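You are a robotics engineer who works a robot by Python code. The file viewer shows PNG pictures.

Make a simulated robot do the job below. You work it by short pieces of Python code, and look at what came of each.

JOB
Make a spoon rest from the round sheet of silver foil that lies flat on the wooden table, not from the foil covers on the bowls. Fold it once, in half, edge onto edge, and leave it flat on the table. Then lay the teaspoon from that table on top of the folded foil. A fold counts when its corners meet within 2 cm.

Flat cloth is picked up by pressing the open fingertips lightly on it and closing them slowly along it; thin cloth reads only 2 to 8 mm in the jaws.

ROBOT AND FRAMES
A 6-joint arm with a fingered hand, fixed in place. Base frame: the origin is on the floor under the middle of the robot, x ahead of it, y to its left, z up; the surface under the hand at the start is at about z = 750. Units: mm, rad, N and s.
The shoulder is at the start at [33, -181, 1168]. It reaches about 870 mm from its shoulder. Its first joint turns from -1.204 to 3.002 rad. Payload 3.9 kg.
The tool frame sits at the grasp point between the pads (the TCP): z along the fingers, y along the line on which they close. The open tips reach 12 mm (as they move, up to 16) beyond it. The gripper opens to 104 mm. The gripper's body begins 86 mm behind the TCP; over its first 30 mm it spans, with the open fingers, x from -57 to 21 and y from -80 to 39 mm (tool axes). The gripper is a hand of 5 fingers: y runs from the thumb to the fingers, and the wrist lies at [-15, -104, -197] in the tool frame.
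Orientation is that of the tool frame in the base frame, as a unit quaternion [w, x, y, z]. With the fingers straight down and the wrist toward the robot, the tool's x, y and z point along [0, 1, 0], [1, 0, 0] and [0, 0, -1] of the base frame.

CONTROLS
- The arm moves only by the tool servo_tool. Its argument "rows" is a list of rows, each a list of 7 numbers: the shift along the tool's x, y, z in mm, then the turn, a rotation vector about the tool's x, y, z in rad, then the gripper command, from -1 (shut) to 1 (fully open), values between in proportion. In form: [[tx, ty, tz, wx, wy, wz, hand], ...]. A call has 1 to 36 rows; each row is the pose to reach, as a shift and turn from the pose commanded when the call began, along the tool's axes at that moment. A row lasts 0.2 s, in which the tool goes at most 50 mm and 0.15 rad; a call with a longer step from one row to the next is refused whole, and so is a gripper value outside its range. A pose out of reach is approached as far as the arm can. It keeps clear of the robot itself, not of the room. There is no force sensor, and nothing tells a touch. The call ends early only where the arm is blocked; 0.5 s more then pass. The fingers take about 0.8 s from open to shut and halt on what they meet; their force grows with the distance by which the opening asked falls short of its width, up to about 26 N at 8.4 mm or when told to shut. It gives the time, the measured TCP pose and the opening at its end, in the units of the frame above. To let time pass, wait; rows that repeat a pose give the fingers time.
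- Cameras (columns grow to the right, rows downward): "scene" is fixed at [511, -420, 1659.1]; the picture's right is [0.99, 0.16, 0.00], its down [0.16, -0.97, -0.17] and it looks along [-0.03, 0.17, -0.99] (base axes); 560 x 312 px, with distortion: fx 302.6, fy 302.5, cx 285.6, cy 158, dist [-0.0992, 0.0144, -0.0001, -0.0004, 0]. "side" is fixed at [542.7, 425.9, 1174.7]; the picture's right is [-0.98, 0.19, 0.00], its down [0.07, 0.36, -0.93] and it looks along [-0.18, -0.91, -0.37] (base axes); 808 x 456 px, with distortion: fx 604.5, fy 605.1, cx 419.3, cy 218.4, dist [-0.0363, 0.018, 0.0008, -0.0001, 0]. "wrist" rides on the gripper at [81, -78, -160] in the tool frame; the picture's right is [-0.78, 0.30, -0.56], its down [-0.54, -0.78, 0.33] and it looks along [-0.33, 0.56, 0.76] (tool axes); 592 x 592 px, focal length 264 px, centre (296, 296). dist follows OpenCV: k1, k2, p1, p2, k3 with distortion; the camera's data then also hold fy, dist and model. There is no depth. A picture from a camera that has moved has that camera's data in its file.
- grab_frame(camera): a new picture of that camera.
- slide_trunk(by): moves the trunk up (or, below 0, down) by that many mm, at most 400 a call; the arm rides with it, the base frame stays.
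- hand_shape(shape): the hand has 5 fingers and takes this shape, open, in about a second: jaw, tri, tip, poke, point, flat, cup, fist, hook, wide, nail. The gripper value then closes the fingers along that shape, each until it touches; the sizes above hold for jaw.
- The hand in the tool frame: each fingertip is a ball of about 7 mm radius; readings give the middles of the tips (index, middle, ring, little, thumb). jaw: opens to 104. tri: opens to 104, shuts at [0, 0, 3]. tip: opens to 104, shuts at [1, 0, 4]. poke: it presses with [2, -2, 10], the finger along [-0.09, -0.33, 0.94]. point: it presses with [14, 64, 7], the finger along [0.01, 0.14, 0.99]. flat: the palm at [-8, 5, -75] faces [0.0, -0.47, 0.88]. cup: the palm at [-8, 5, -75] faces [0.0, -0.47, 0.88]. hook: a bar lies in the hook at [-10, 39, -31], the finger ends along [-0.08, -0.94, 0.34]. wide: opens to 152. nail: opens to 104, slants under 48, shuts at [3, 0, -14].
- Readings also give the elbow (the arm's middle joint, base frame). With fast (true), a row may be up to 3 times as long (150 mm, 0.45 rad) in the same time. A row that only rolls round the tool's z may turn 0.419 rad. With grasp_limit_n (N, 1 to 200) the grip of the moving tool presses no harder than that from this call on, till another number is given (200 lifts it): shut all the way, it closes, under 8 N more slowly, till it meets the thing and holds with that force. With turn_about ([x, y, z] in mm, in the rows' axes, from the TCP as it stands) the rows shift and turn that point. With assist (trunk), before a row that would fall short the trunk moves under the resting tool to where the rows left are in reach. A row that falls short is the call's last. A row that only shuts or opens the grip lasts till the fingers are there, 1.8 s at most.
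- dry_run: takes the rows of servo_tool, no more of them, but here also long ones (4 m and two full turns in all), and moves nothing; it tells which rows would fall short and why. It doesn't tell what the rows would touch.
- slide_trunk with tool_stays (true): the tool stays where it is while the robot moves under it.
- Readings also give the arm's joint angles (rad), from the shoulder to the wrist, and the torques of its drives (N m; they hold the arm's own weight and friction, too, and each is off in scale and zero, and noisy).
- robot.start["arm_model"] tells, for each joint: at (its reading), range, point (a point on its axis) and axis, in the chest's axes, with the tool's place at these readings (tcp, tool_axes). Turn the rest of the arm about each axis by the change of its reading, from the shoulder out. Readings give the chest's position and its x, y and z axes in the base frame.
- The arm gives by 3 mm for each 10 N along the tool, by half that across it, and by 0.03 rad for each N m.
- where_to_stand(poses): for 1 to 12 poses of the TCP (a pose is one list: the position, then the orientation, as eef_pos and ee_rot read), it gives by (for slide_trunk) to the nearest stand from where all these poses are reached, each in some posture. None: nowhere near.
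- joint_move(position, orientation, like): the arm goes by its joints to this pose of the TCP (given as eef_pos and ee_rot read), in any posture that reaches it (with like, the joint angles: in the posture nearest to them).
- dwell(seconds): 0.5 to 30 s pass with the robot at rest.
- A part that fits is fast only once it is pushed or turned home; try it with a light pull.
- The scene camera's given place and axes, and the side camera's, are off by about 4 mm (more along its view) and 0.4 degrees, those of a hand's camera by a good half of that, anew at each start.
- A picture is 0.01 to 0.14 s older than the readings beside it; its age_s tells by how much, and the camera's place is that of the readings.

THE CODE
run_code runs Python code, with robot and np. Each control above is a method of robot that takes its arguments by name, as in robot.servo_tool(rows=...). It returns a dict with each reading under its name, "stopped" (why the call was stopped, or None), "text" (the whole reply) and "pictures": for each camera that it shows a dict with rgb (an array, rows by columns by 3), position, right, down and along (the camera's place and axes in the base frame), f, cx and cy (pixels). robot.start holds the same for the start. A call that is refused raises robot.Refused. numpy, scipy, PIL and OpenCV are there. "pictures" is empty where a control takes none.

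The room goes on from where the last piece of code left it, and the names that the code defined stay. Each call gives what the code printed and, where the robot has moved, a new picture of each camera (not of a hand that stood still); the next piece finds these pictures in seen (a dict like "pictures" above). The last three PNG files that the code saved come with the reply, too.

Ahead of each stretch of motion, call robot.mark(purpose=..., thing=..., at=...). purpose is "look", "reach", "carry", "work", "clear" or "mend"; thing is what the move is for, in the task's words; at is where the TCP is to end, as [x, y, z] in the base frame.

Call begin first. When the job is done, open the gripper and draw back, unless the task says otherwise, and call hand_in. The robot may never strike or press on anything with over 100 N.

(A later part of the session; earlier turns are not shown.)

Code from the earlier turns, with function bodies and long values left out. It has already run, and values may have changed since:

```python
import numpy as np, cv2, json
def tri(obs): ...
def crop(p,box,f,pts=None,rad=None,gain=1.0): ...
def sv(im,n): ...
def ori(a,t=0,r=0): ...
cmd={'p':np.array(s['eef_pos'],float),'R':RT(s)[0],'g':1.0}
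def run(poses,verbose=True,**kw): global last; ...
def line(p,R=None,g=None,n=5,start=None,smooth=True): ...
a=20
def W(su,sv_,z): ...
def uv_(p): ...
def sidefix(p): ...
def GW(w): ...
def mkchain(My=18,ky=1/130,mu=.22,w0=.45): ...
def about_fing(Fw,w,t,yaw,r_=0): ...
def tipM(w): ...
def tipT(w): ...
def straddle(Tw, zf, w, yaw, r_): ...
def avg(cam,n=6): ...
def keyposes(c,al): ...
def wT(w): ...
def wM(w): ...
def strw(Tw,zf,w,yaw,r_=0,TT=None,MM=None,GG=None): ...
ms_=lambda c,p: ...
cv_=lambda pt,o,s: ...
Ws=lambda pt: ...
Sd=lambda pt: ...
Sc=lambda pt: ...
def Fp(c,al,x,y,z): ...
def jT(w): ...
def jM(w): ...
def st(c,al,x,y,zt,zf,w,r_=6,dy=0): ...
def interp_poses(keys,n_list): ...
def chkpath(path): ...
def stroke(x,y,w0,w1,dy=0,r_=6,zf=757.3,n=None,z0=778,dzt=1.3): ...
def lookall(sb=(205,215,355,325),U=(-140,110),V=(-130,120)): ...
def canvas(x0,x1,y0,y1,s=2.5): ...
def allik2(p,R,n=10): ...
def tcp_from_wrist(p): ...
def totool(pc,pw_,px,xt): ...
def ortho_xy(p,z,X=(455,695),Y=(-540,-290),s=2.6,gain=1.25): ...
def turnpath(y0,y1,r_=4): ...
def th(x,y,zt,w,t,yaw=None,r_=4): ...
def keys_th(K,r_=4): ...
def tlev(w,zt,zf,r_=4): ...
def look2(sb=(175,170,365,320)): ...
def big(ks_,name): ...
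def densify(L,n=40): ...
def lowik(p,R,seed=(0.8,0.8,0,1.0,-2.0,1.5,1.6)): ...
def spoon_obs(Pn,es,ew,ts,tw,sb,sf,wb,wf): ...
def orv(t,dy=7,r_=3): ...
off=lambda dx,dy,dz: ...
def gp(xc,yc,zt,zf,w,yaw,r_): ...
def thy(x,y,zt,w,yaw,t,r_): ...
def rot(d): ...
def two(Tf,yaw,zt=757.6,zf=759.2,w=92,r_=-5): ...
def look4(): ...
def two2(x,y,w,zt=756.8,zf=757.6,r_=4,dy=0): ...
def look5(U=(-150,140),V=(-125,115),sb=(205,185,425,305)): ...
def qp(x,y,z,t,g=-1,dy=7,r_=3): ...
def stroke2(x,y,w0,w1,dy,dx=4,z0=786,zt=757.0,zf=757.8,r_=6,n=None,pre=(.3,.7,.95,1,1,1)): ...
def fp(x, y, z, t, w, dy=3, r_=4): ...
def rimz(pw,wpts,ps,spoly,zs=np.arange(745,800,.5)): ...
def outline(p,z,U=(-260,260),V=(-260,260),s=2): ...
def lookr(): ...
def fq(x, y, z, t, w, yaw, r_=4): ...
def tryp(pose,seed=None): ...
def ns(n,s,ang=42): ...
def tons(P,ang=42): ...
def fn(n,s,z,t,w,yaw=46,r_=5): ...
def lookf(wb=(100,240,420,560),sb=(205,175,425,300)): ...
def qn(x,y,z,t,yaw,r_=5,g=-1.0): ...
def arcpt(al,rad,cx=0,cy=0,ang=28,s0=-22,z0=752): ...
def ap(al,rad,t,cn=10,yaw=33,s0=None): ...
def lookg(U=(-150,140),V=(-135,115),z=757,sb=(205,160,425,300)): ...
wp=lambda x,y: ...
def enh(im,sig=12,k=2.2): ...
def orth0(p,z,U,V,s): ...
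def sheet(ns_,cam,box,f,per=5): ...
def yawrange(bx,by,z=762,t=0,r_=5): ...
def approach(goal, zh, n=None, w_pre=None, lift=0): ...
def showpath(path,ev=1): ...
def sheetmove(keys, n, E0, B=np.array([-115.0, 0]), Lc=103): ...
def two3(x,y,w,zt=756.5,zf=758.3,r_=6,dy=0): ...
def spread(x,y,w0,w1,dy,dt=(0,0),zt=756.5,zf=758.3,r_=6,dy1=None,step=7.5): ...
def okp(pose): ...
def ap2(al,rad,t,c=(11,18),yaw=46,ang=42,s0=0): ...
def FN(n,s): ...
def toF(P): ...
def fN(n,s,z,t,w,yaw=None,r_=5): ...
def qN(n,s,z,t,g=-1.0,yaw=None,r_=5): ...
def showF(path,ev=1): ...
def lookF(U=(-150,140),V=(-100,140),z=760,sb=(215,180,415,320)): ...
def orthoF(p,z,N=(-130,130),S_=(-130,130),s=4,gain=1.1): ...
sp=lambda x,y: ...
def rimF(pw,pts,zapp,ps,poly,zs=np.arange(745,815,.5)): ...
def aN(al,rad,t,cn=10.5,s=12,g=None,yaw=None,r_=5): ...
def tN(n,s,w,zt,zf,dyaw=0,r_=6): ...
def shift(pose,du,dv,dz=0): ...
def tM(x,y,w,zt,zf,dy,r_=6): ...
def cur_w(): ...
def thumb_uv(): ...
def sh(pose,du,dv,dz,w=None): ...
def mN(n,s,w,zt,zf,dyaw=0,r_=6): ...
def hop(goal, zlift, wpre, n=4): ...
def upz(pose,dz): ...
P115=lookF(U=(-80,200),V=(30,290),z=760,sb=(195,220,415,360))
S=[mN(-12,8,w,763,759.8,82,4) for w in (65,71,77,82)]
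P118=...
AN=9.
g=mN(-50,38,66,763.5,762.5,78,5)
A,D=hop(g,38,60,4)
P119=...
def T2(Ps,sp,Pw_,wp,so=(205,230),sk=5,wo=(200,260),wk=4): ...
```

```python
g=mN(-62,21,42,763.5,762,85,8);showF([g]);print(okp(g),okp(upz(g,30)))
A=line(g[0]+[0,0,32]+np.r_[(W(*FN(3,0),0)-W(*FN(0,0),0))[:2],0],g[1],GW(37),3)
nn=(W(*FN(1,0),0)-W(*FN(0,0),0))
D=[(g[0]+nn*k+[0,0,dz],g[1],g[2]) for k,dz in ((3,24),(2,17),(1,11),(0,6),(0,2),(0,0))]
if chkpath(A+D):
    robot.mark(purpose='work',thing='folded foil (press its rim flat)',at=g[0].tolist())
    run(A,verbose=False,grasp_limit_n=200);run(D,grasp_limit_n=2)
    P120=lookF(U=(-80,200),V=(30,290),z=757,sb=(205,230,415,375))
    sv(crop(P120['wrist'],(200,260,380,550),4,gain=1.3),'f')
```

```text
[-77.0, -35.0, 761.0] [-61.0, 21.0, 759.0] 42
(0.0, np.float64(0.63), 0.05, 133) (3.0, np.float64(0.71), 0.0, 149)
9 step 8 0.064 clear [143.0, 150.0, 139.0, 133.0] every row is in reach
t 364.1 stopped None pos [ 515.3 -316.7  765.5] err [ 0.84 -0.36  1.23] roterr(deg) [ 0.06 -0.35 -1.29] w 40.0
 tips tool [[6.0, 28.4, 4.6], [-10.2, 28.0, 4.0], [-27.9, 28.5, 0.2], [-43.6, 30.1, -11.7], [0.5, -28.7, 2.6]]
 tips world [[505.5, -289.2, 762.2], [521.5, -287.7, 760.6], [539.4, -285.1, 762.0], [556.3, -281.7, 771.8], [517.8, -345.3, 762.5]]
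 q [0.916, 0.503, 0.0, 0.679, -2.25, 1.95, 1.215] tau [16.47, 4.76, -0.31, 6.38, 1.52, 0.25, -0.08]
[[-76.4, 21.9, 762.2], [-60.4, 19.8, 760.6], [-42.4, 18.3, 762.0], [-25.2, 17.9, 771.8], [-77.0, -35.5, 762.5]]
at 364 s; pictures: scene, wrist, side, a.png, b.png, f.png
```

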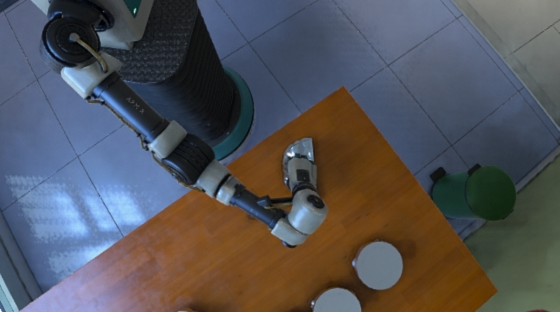

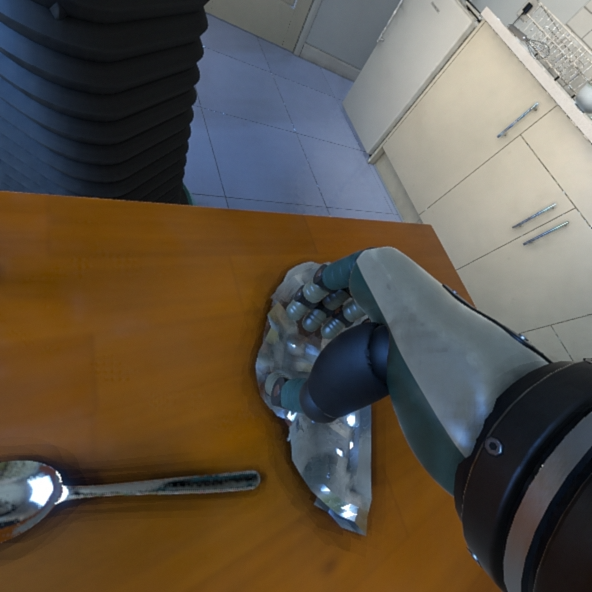

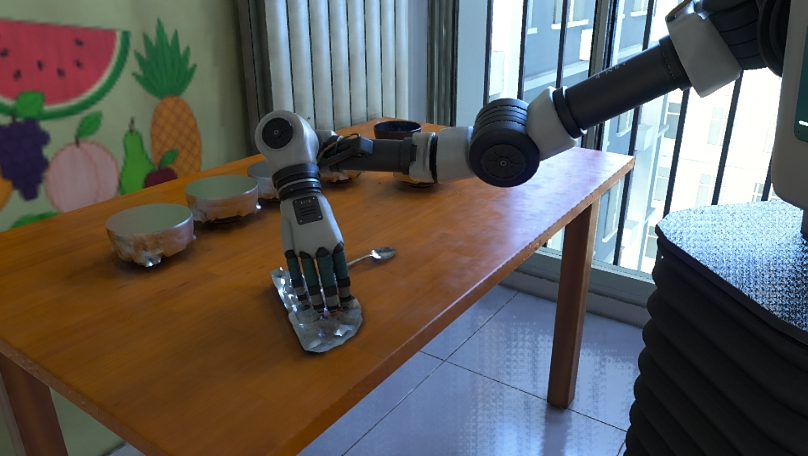

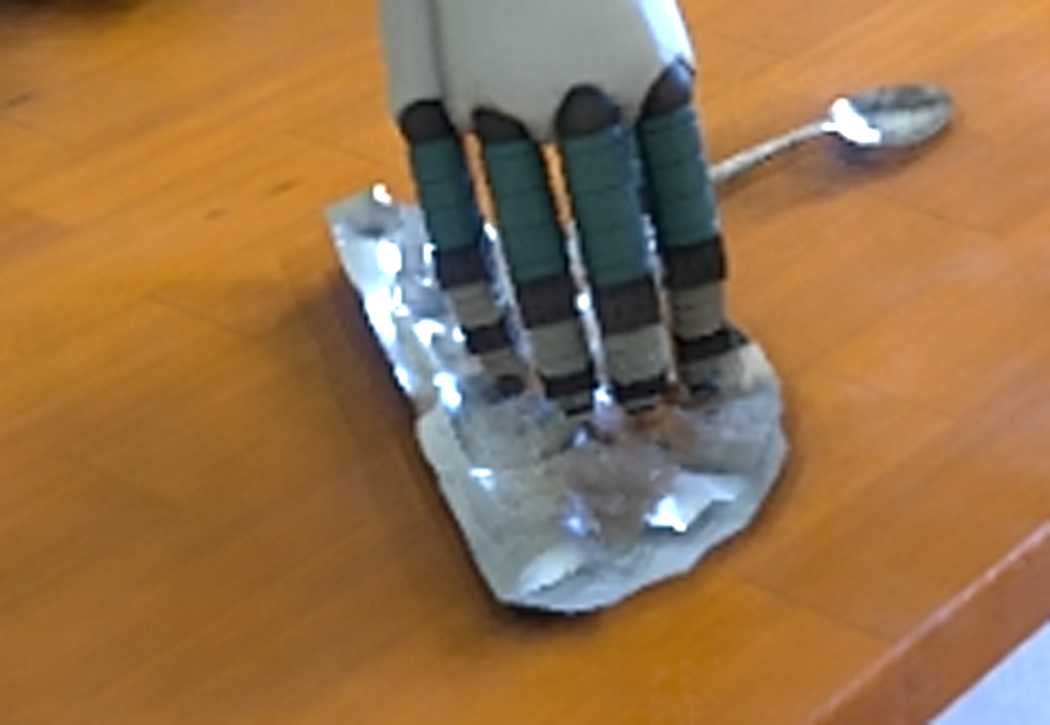

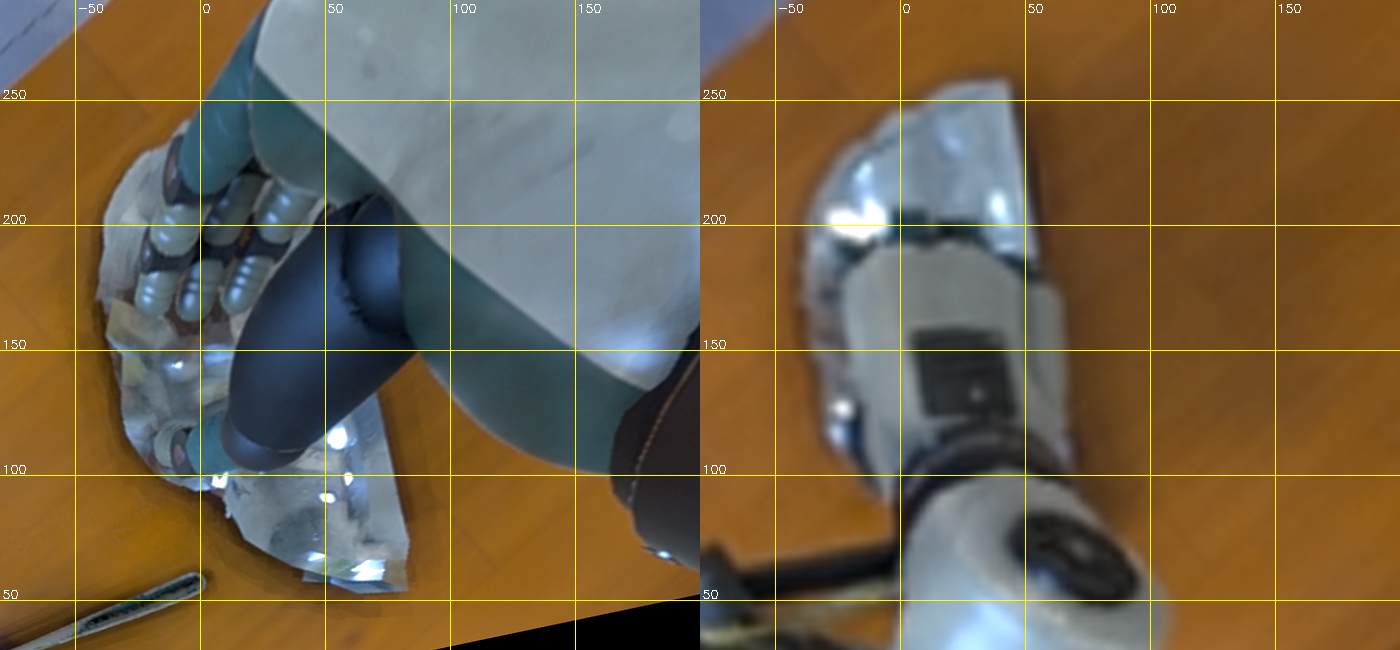

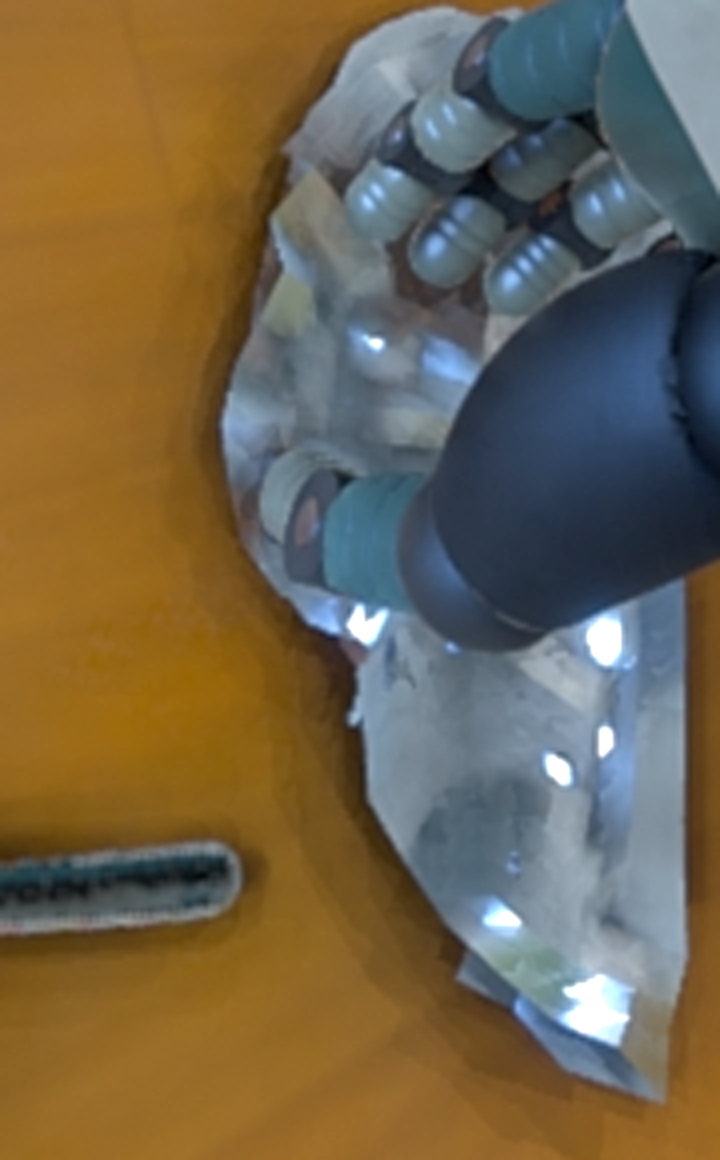

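```python
g=mN(-73,20,16,763.5,762,83,6);showF([g]);print(okp(g),okp(upz(g,18)))
A,D=hop(g,19,10,3);A=A[1:];D=D[1:]
if chkpath(A+D):
    robot.mark(purpose='work',thing='folded foil (press its rim flat)',at=g[0].tolist())
    run(A,verbose=False,grasp_limit_n=200);run(D,grasp_limit_n=2)
    P121=lookF(U=(-80,200),V=(30,290),z=757,sb=(205,230,415,375))
    sv(crop(P121['wrist'],(220,260,420,570),4,gain=1.3),'f')
```

```text
[-87.0, -9.0, 761.0] [-72.0, 20.0, 759.0] 16
(0.0, np.float64(0.83), 0.06, 122) (0.0, np.float64(0.87), 0.03, 129)
8 step 14 0.024 clear [144.0, 130.0, 122.0, 122.0] every row is in reach
t 366.7 stopped None pos [ 500.7 -305.1  765.3] err [-0.71  1.53  1.2 ] roterr(deg) [ 0.27 -0.29 -1.24] w 17.0
 tips tool [[5.9, 14.9, 4.1], [-11.4, 14.9, 4.9], [-28.0, 15.2, 0.3], [-42.9, 17.0, -12.1], [1.4, -16.1, 3.1]]
 tips world [[493.2, -290.7, 762.1], [510.3, -289.2, 759.6], [527.2, -287.6, 762.5], [543.0, -284.7, 773.4], [500.3, -321.2, 762.0]]
 q [0.794, 0.524, 0.0, 0.866, -2.138, 1.93, 1.314] tau [15.86, 6.14, -0.3, 6.05, 1.52, 0.13, -0.14]
[[-88.7, 23.2, 762.1], [-71.7, 20.8, 759.6], [-54.9, 18.6, 762.5], [-38.8, 17.9, 773.4], [-88.6, -8.1, 762.0]]
at 367 s; pictures: scene, wrist, side, a.png, b.png, f.png
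```

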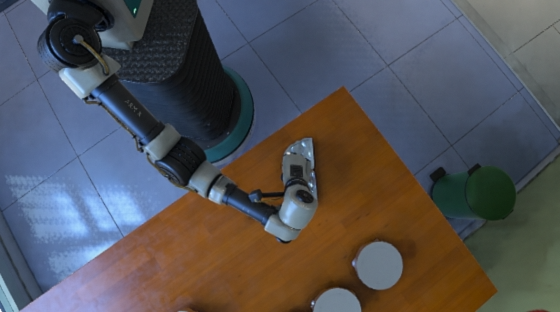

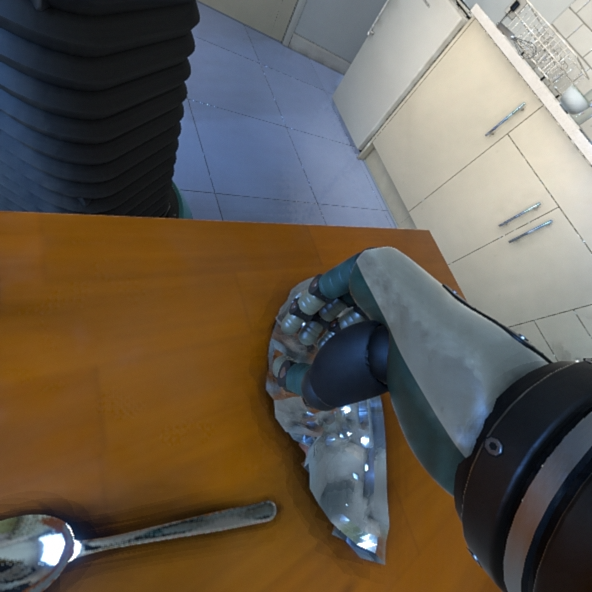

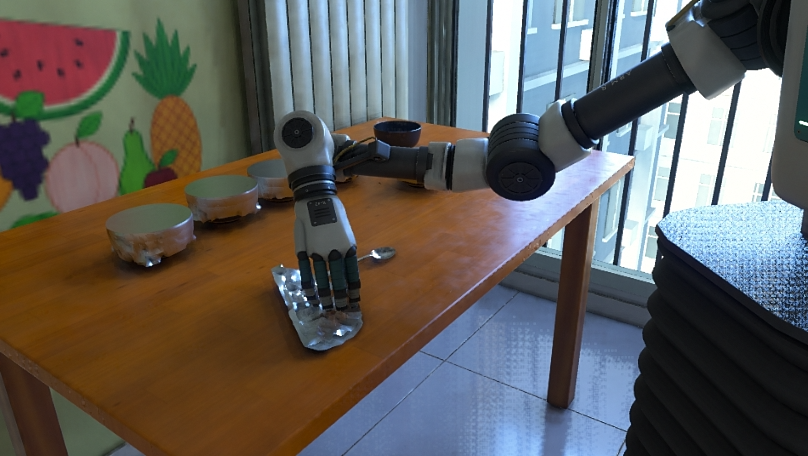

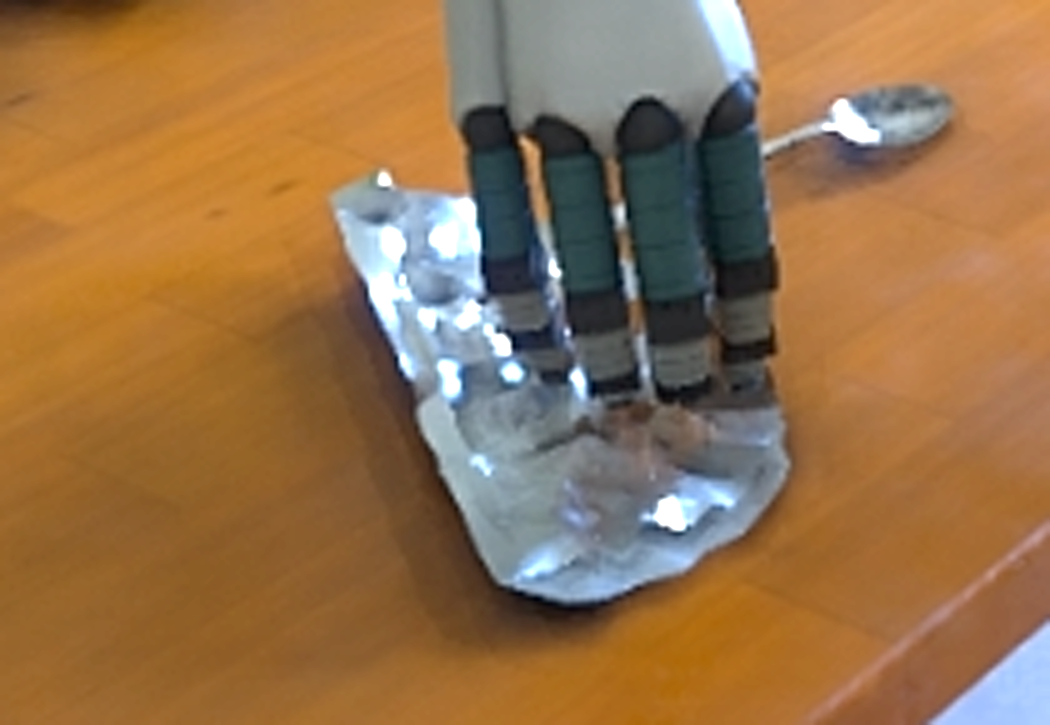

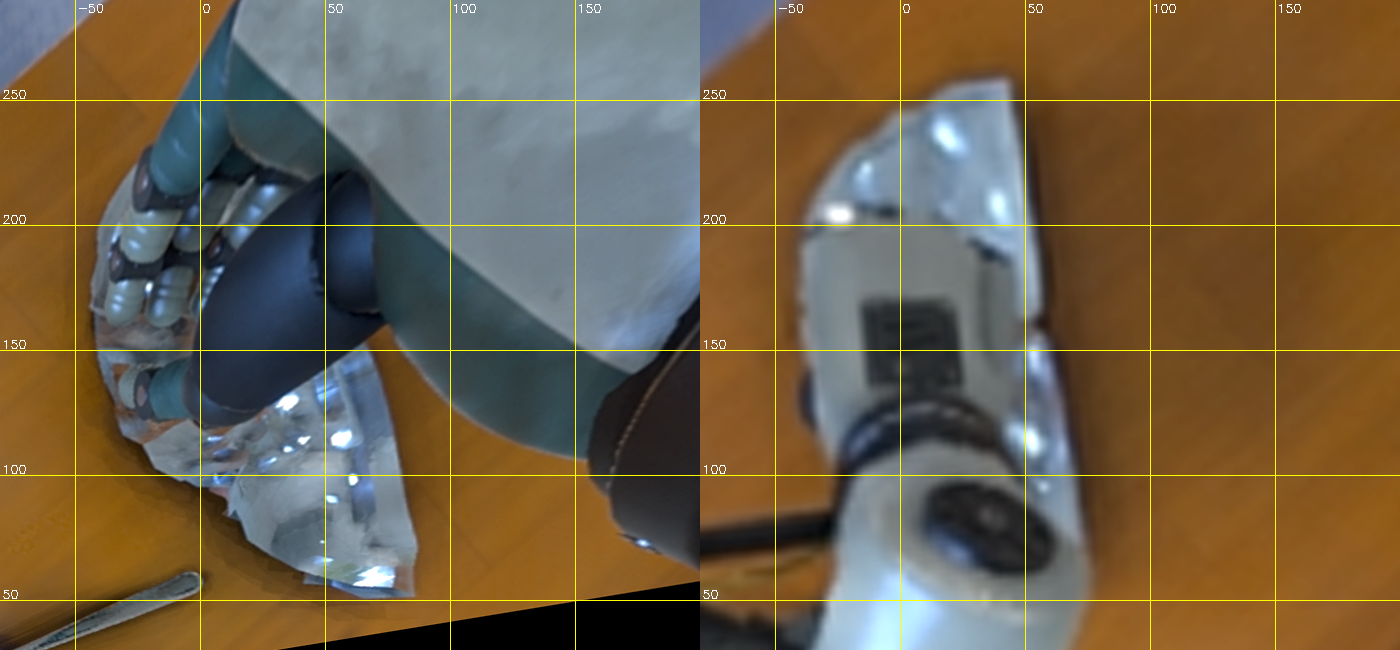

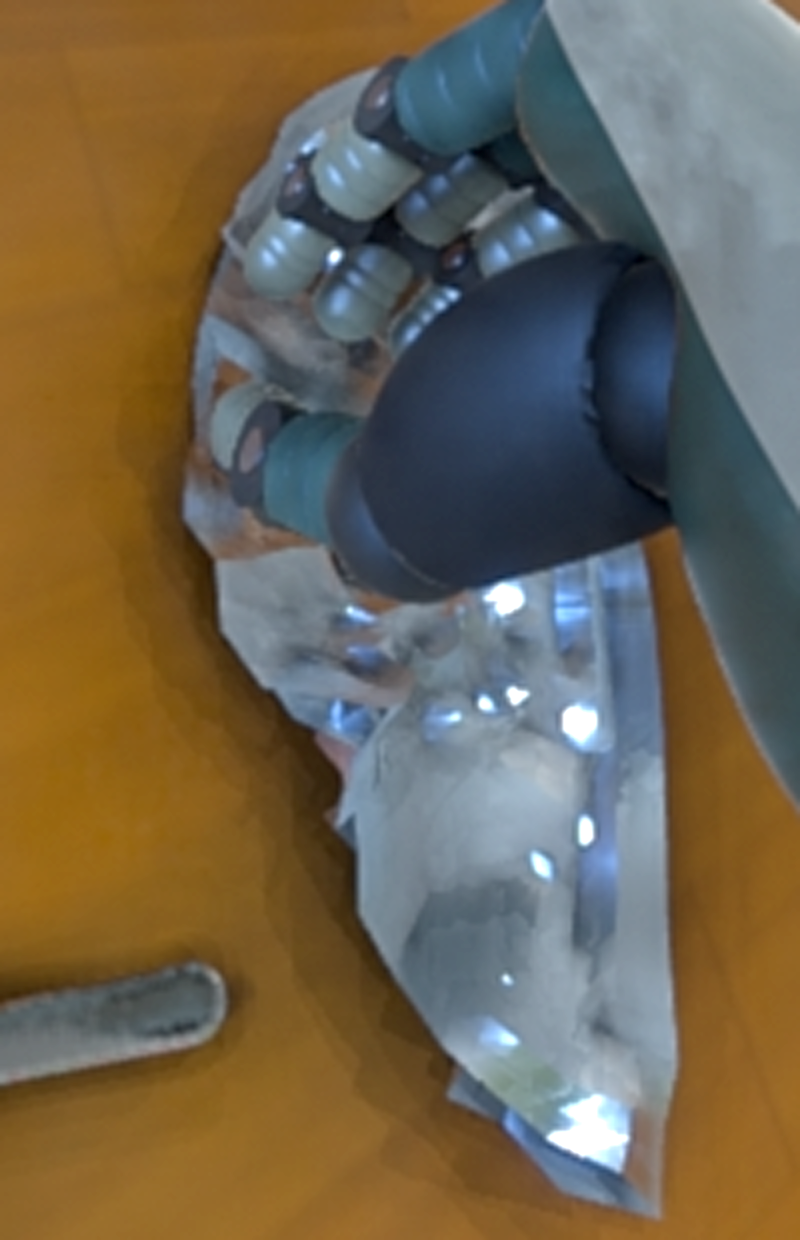

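```python
p0,R0_,g0_=cmd['p'].copy(),cmd['R'],cmd['g']
Rn=ori(a+AN+70,0,6)
A=[(p0+[0,0,8],R0_,g0_)]+line(p0+[4,-12,45],Rn,GW(22),4,start=(p0+[0,0,18],R0_,g0_))
if chkpath(A):
    robot.mark(purpose='clear',thing='folded foil',at=A[-1][0].tolist())
    run(A,grasp_limit_n=200)
    P122=lookF(U=(-80,200),V=(30,290),z=757,sb=(205,230,415,375))
    sv(crop(P122['wrist'],(200,260,400,570),4,gain=1.3),'f')
```

```text
5 step 14 0.078 clear [125.0, 130.0, 130.0] every row is in reach
t 368.2 stopped None pos [ 505.3 -317.9  809.8] err [-0.11  0.73  0.7 ] roterr(deg) [ 0.11 -0.49 -1.28] w 22.3
 tips tool [[5.3, 17.7, 3.9], [-11.1, 17.8, 4.8], [-27.9, 17.6, 0.0], [-43.3, 20.9, -12.2], [0.5, -17.8, 2.6]]
 tips world [[502.3, -299.6, 806.5], [518.3, -301.8, 804.0], [535.3, -304.5, 807.2], [552.1, -303.6, 817.8], [502.0, -335.4, 807.2]]
 q [0.763, 0.599, 0.0, 1.021, -2.011, 1.881, 1.609] tau [14.99, 6.07, -0.42, 6.43, 1.5, -0.02, -0.06]
[[-81.9, 12.6, 806.5], [-66.7, 6.8, 804.0], [-50.8, 0.3, 807.2], [-34.2, -2.6, 817.8], [-90.2, -22.3, 807.2]]
at 368 s; pictures: scene, wrist, side, a.png, b.png, f.png
```

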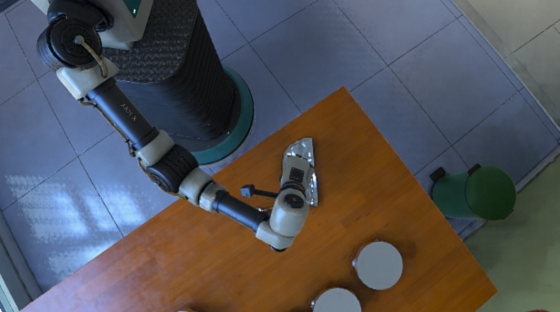

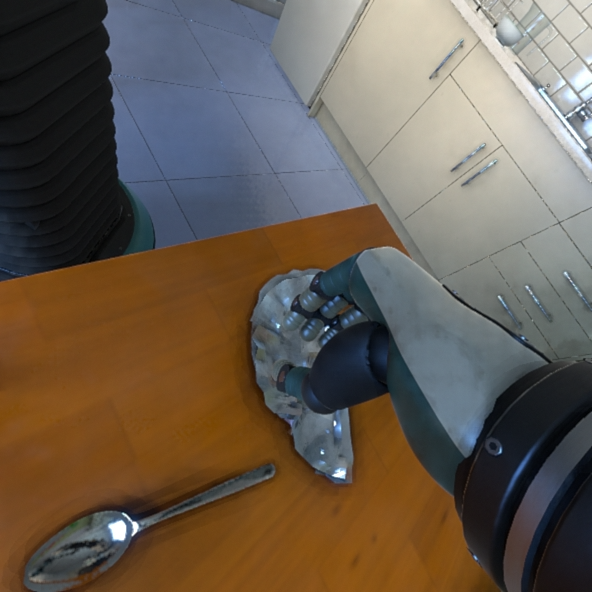

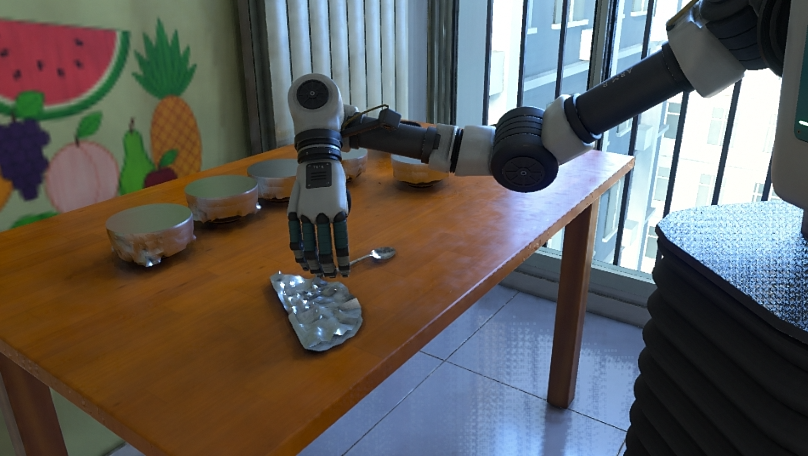

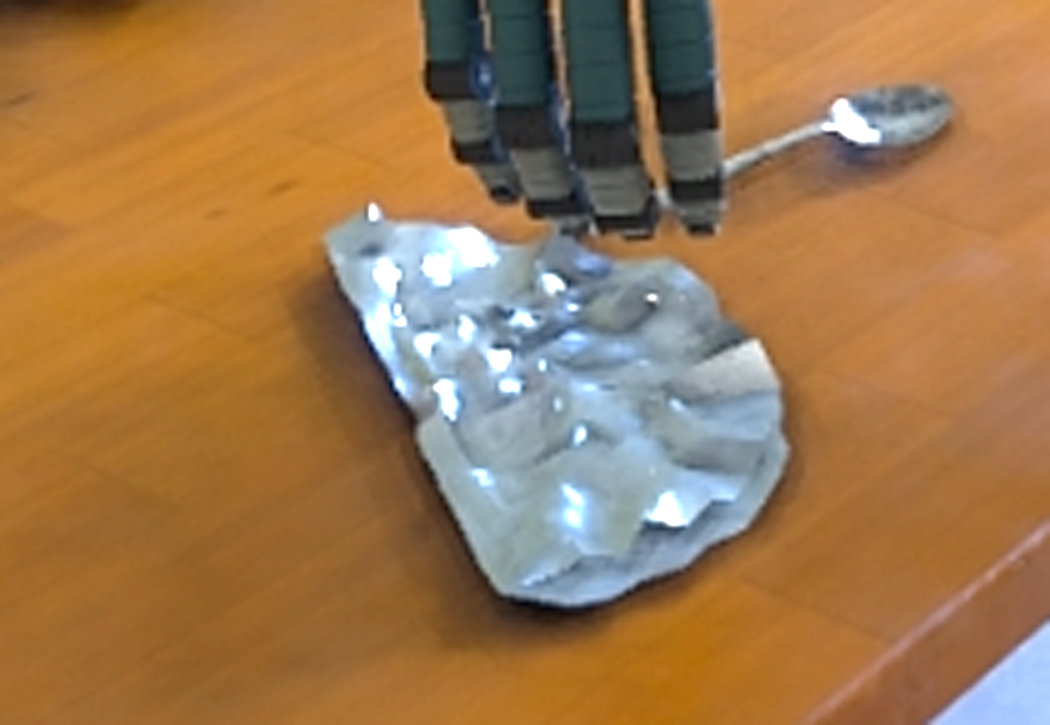

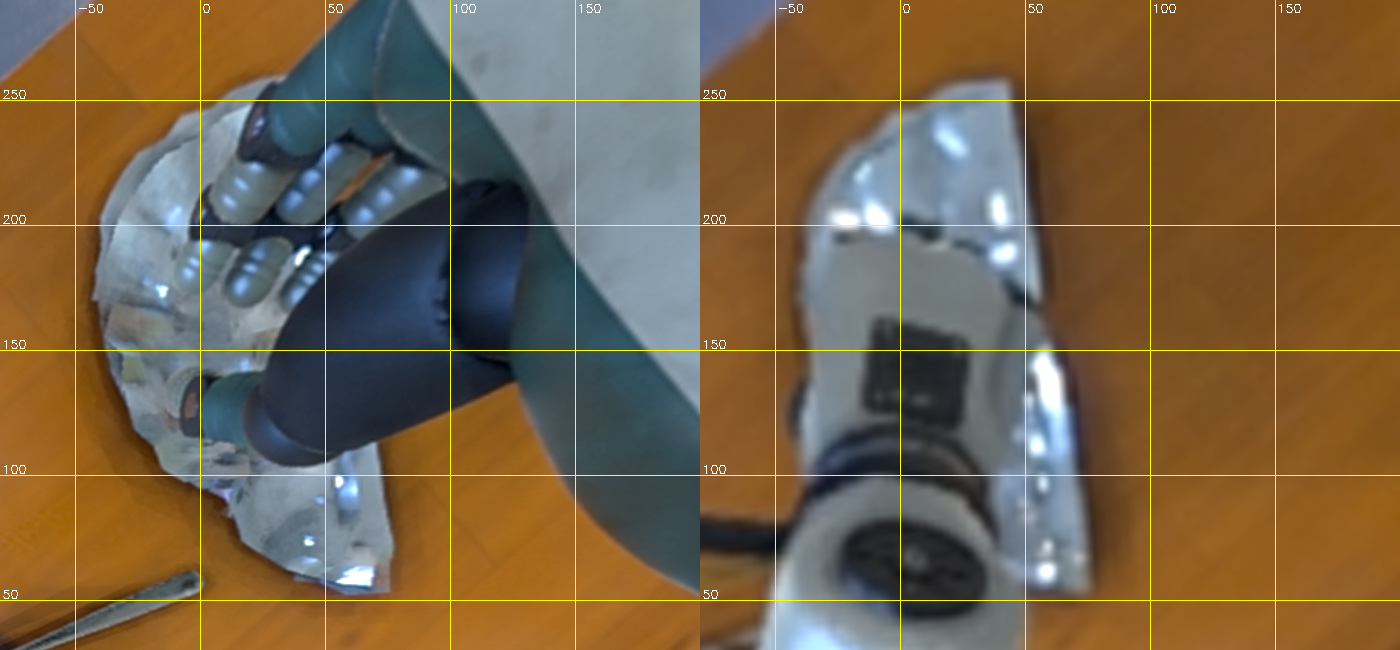

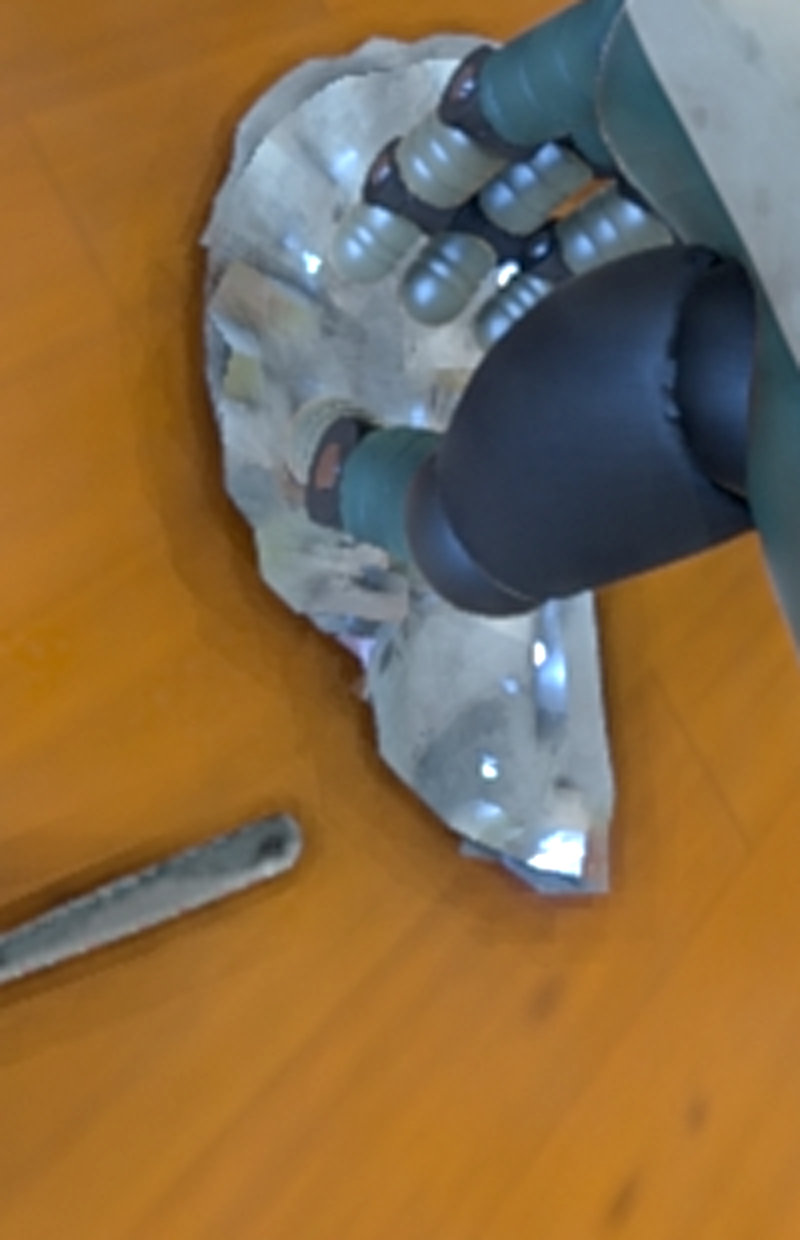

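```python
Ps=avg('side',10);Pw=avg('wrist',8)
print('peak',T2(Ps,(758,340),Pw,(232,262)))
print('peak2',T2(Ps,(672,259),Pw,(256,530)),T2(Ps,(672,259),Pw,(262,575)))
print('tip',T2(Ps,(323,238),Pw,(608,892)))
sv(crop(sidefix(Ps),(260,260,375,360),10,None,7,1.5),'e')
sv(crop(Pw,(240,330,370,495),8,gain=1.35),'f')
```

```text
peak ([-92.8, 21.9, 767.5], [0.6, 0.6])
peak2 ([-85.3, -33.6, 766.6], [0.5, 0.5]) ([-85.0, -40.9, 763.9], [1.9, 1.9])
tip ([1.3, -104.6, 757.7], [0.0, 0.0])
at 368 s; pictures: e.png, f.png
```

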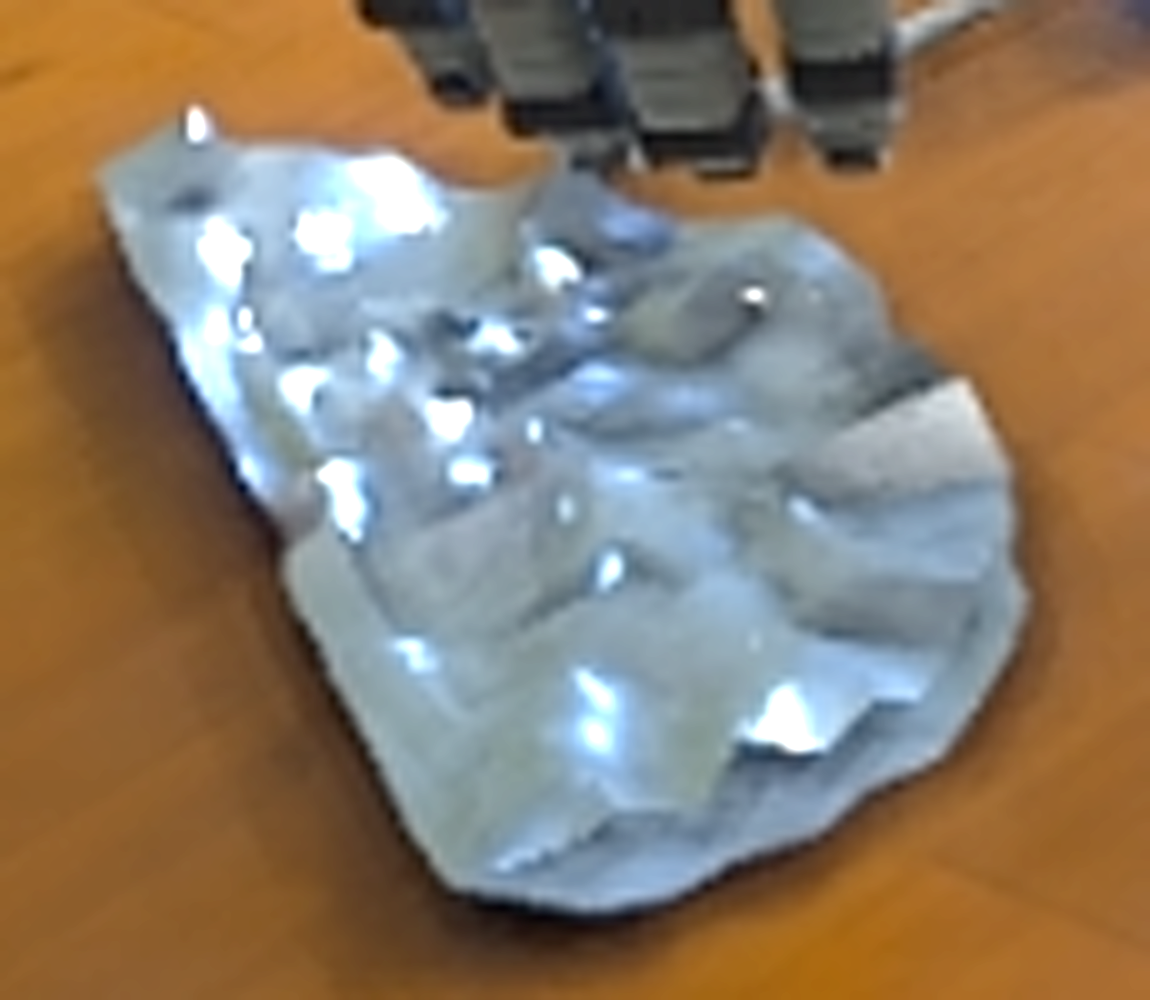

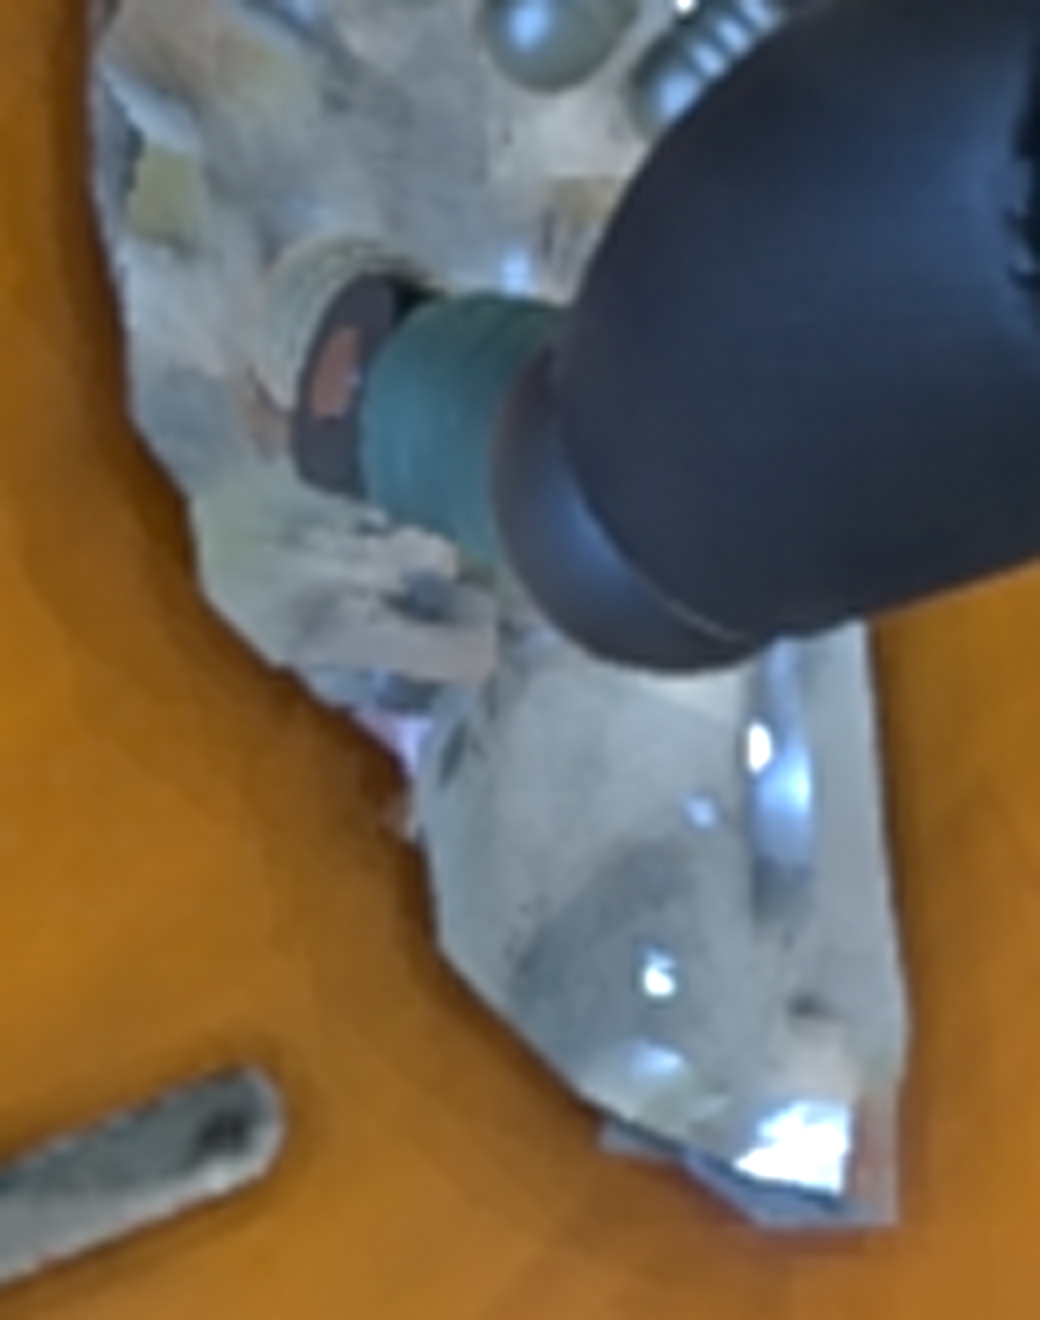

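```python
kw=dict(so=(260,260),sk=10,wo=(240,330),wk=8)
for wp in ((492,670),(492,605),(455,545),(410,530),(370,520),(420,770),(395,830),(355,715)):
    print(wp,T2(Ps,(572,172),Pw,wp,**kw),T2(Ps,(668,222),Pw,wp,**kw))
print('corner',T2(Ps,(195,108),Pw,(840,1195),**kw),T2(Ps,(195,108),Pw,(735,1160),**kw))
print('rr',T2(Ps,(395,155),Pw,(440,950),**kw),T2(Ps,(395,155),Pw,(590,1095),**kw))
# the same notch in three wrist views
sv(np.hstack([orthoF(P_['wrist'],765,(-110,-10),(-110,-10),5,1.3) for P_ in (P115,P119,P121,P122)]),'e')
```

```text
(492, 670) ([-56.3, -49.3, 773.1], [0.8, 0.8]) ([-62.0, -45.9, 769.2], [8.5, 8.5])
(492, 605) ([-56.0, -43.8, 775.2], [0.4, 0.4]) ([-61.7, -40.5, 771.3], [7.3, 7.3])
(455, 545) ([-57.5, -39.3, 775.9], [3.2, 3.2]) ([-63.1, -36.0, 771.7], [4.4, 4.4])
(410, 530) ([-59.6, -38.7, 774.8], [5.6, 5.6]) ([-65.1, -35.4, 770.4], [2.0, 2.0])
(370, 520) ([-61.6, -38.4, 773.8], [7.7, 7.7]) ([-67.0, -35.2, 769.2], [0.1, 0.1])
(420, 770) ([-59.9, -58.9, 767.0], [0.7, 0.7]) ([-65.7, -55.6, 762.9], [7.0, 7.0])
(395, 830) ([-61.2, -64.3, 764.1], [0.8, 0.8]) ([-67.1, -61.0, 759.9], [7.0, 7.0])
(355, 715) ([-62.8, -55.3, 766.4], [4.8, 4.8]) ([-68.4, -52.1, 761.9], [3.0, 3.0])
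corner ([-13.4, -99.2, 768.2], [0.3, 0.3]) ([-17.5, -98.4, 764.4], [5.7, 5.7])
rr ([-45.6, -79.1, 759.2], [8.7, 8.7]) ([-39.3, -88.6, 760.7], [0.7, 0.7])
at 368 s; pictures: e.png
```

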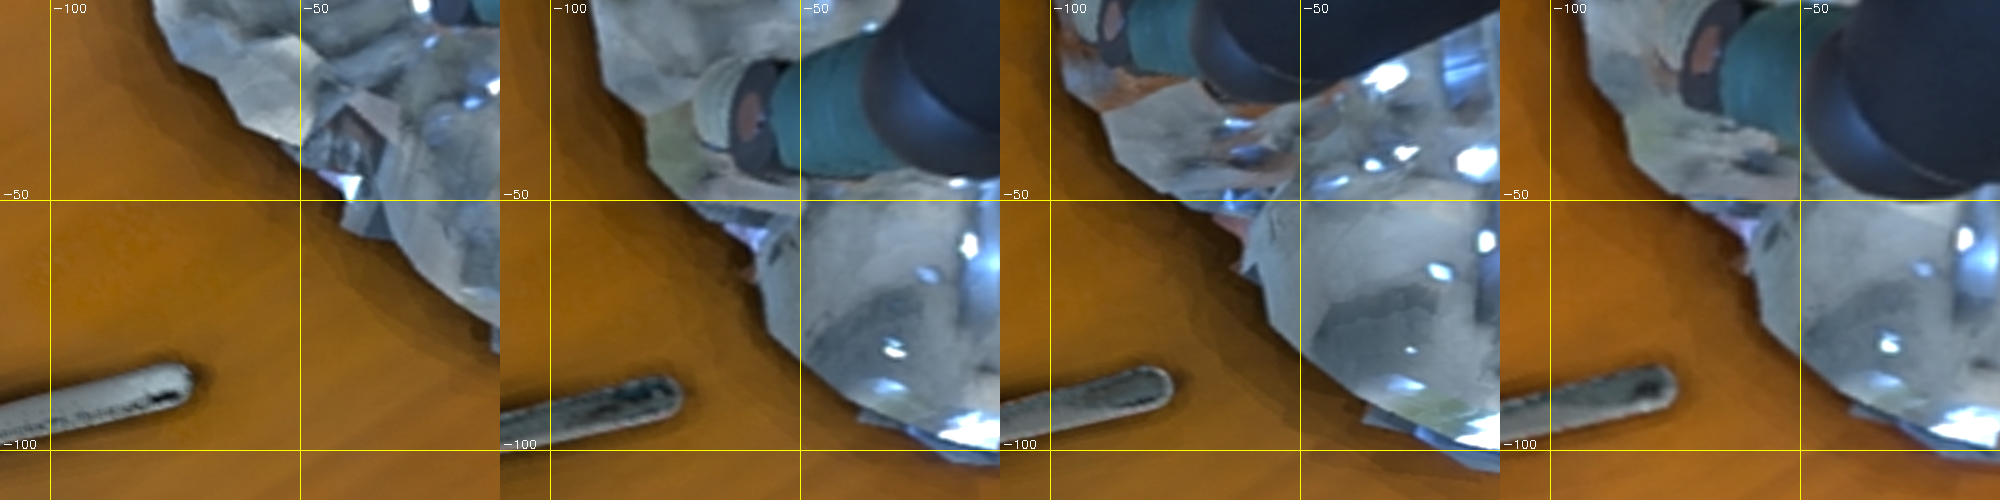

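```python
g=mN(-17,0,31,776,760,60)
S=[mN(-17,0,w,zt,759.6,60) for w,zt in ((36,775.5),(42,775),(48,773.5),(54,771),(59,768),(64,765),(68,762.5))]
showF([g]+S);print(okp(g),okp(S[-1]))
A=line(g[0]+[0,0,32],g[1],GW(25),5)
D=[upz(g,dz) for dz in (22,13,6,2,0)]
showF(A);chkpath(A+D+S)
```

```text
[-47.0, -32.0, 773.0] [-16.0, -0.0, 757.0] 31
[-50.0, -36.0, 773.0] [-16.0, -0.0, 757.0] 36
[-53.0, -42.0, 772.0] [-16.0, -0.0, 757.0] 42
[-56.0, -48.0, 771.0] [-16.0, -0.0, 757.0] 48
[-59.0, -53.0, 768.0] [-16.0, -0.0, 757.0] 54
[-62.0, -58.0, 765.0] [-16.0, -0.0, 757.0] 59
[-65.0, -63.0, 762.0] [-16.0, -0.0, 757.0] 64
[-67.0, -66.0, 760.0] [-16.0, -0.0, 757.0] 68
(0.0, np.float64(0.88), 0.22, 136) (0.0, np.float64(0.69), 0.31, 130)
[-85.0, -25.0, 806.0] [-62.0, 6.0, 803.0] 22
[-74.0, -26.0, 805.0] [-49.0, 3.0, 799.0] 23
[-61.0, -28.0, 805.0] [-35.0, 1.0, 795.0] 24
[-50.0, -29.0, 805.0] [-22.0, -2.0, 792.0] 25
[-45.0, -29.0, 804.0] [-17.0, -3.0, 790.0] 25
17 step 15 0.107 clear [131.0, 142.0, 139.0, 136.0, 139.0, 135.0, 130.0] every row is in reach
at 368 s; pictures: scene, wrist, side
```

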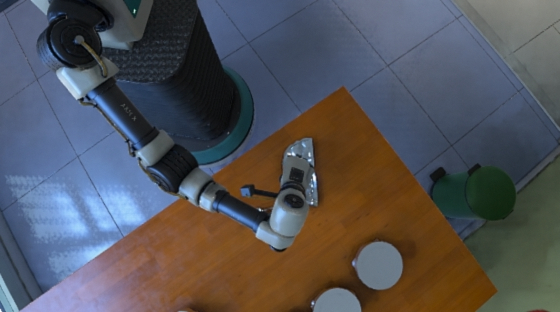

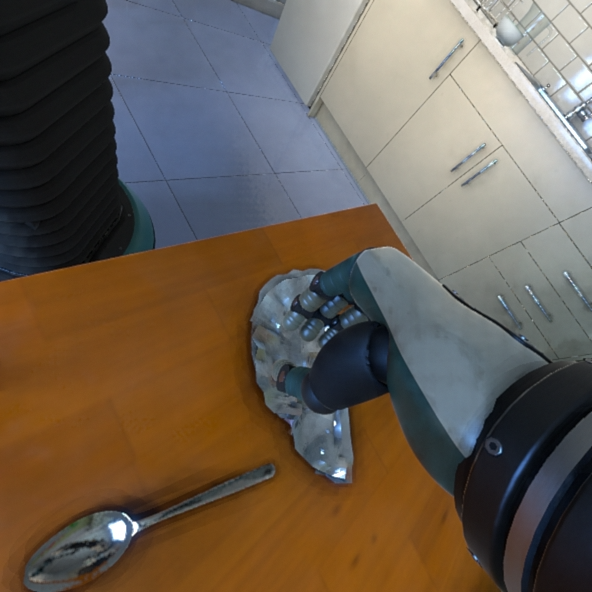

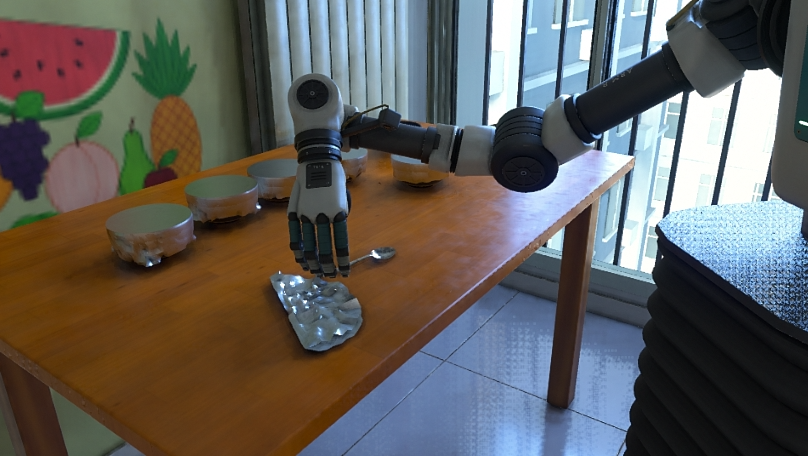

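```python
A=line(g[0]+[0,0,32],g[1],GW(26),5)
robot.mark(purpose='work',thing='folded foil (smooth its rim flat)',at=S[-1][0].tolist())
run(A+D[:2],verbose=False,grasp_limit_n=200);run(D[2:]+S[:4],grasp_limit_n=2)
P123=lookF(U=(-80,200),V=(30,290),z=757,sb=(205,230,415,375))
sv(crop(P123['wrist'],(180,260,400,570),4,gain=1.3),'f')
```

```text
t 371.9 stopped None pos [ 549.2 -325.9  769. ] err [-0.46 -0.05  2.42] roterr(deg) [ 0.33 -0.81 -1.26] w 52.4
 tips tool [[5.7, 33.6, 4.0], [-10.7, 33.8, 3.9], [-27.8, 33.8, 0.7], [-44.0, 36.5, -11.9], [0.3, -33.4, 3.5]]
 tips world [[553.8, -292.8, 761.3], [569.3, -297.9, 759.8], [585.8, -303.2, 761.4], [603.5, -304.7, 772.0], [538.0, -357.6, 769.9]]
 q [0.855, 0.524, 0.0, 0.84, -2.246, 1.721, 1.648] tau [17.35, 5.75, -0.42, 6.67, 1.67, 0.08, -0.09]
[[-30.1, 7.6, 761.3], [-16.1, -0.9, 759.8], [-1.2, -9.8, 761.4], [15.7, -15.3, 772.0], [-60.0, -52.0, 769.9]]
at 372 s; pictures: scene, wrist, side, a.png, b.png, f.png
```

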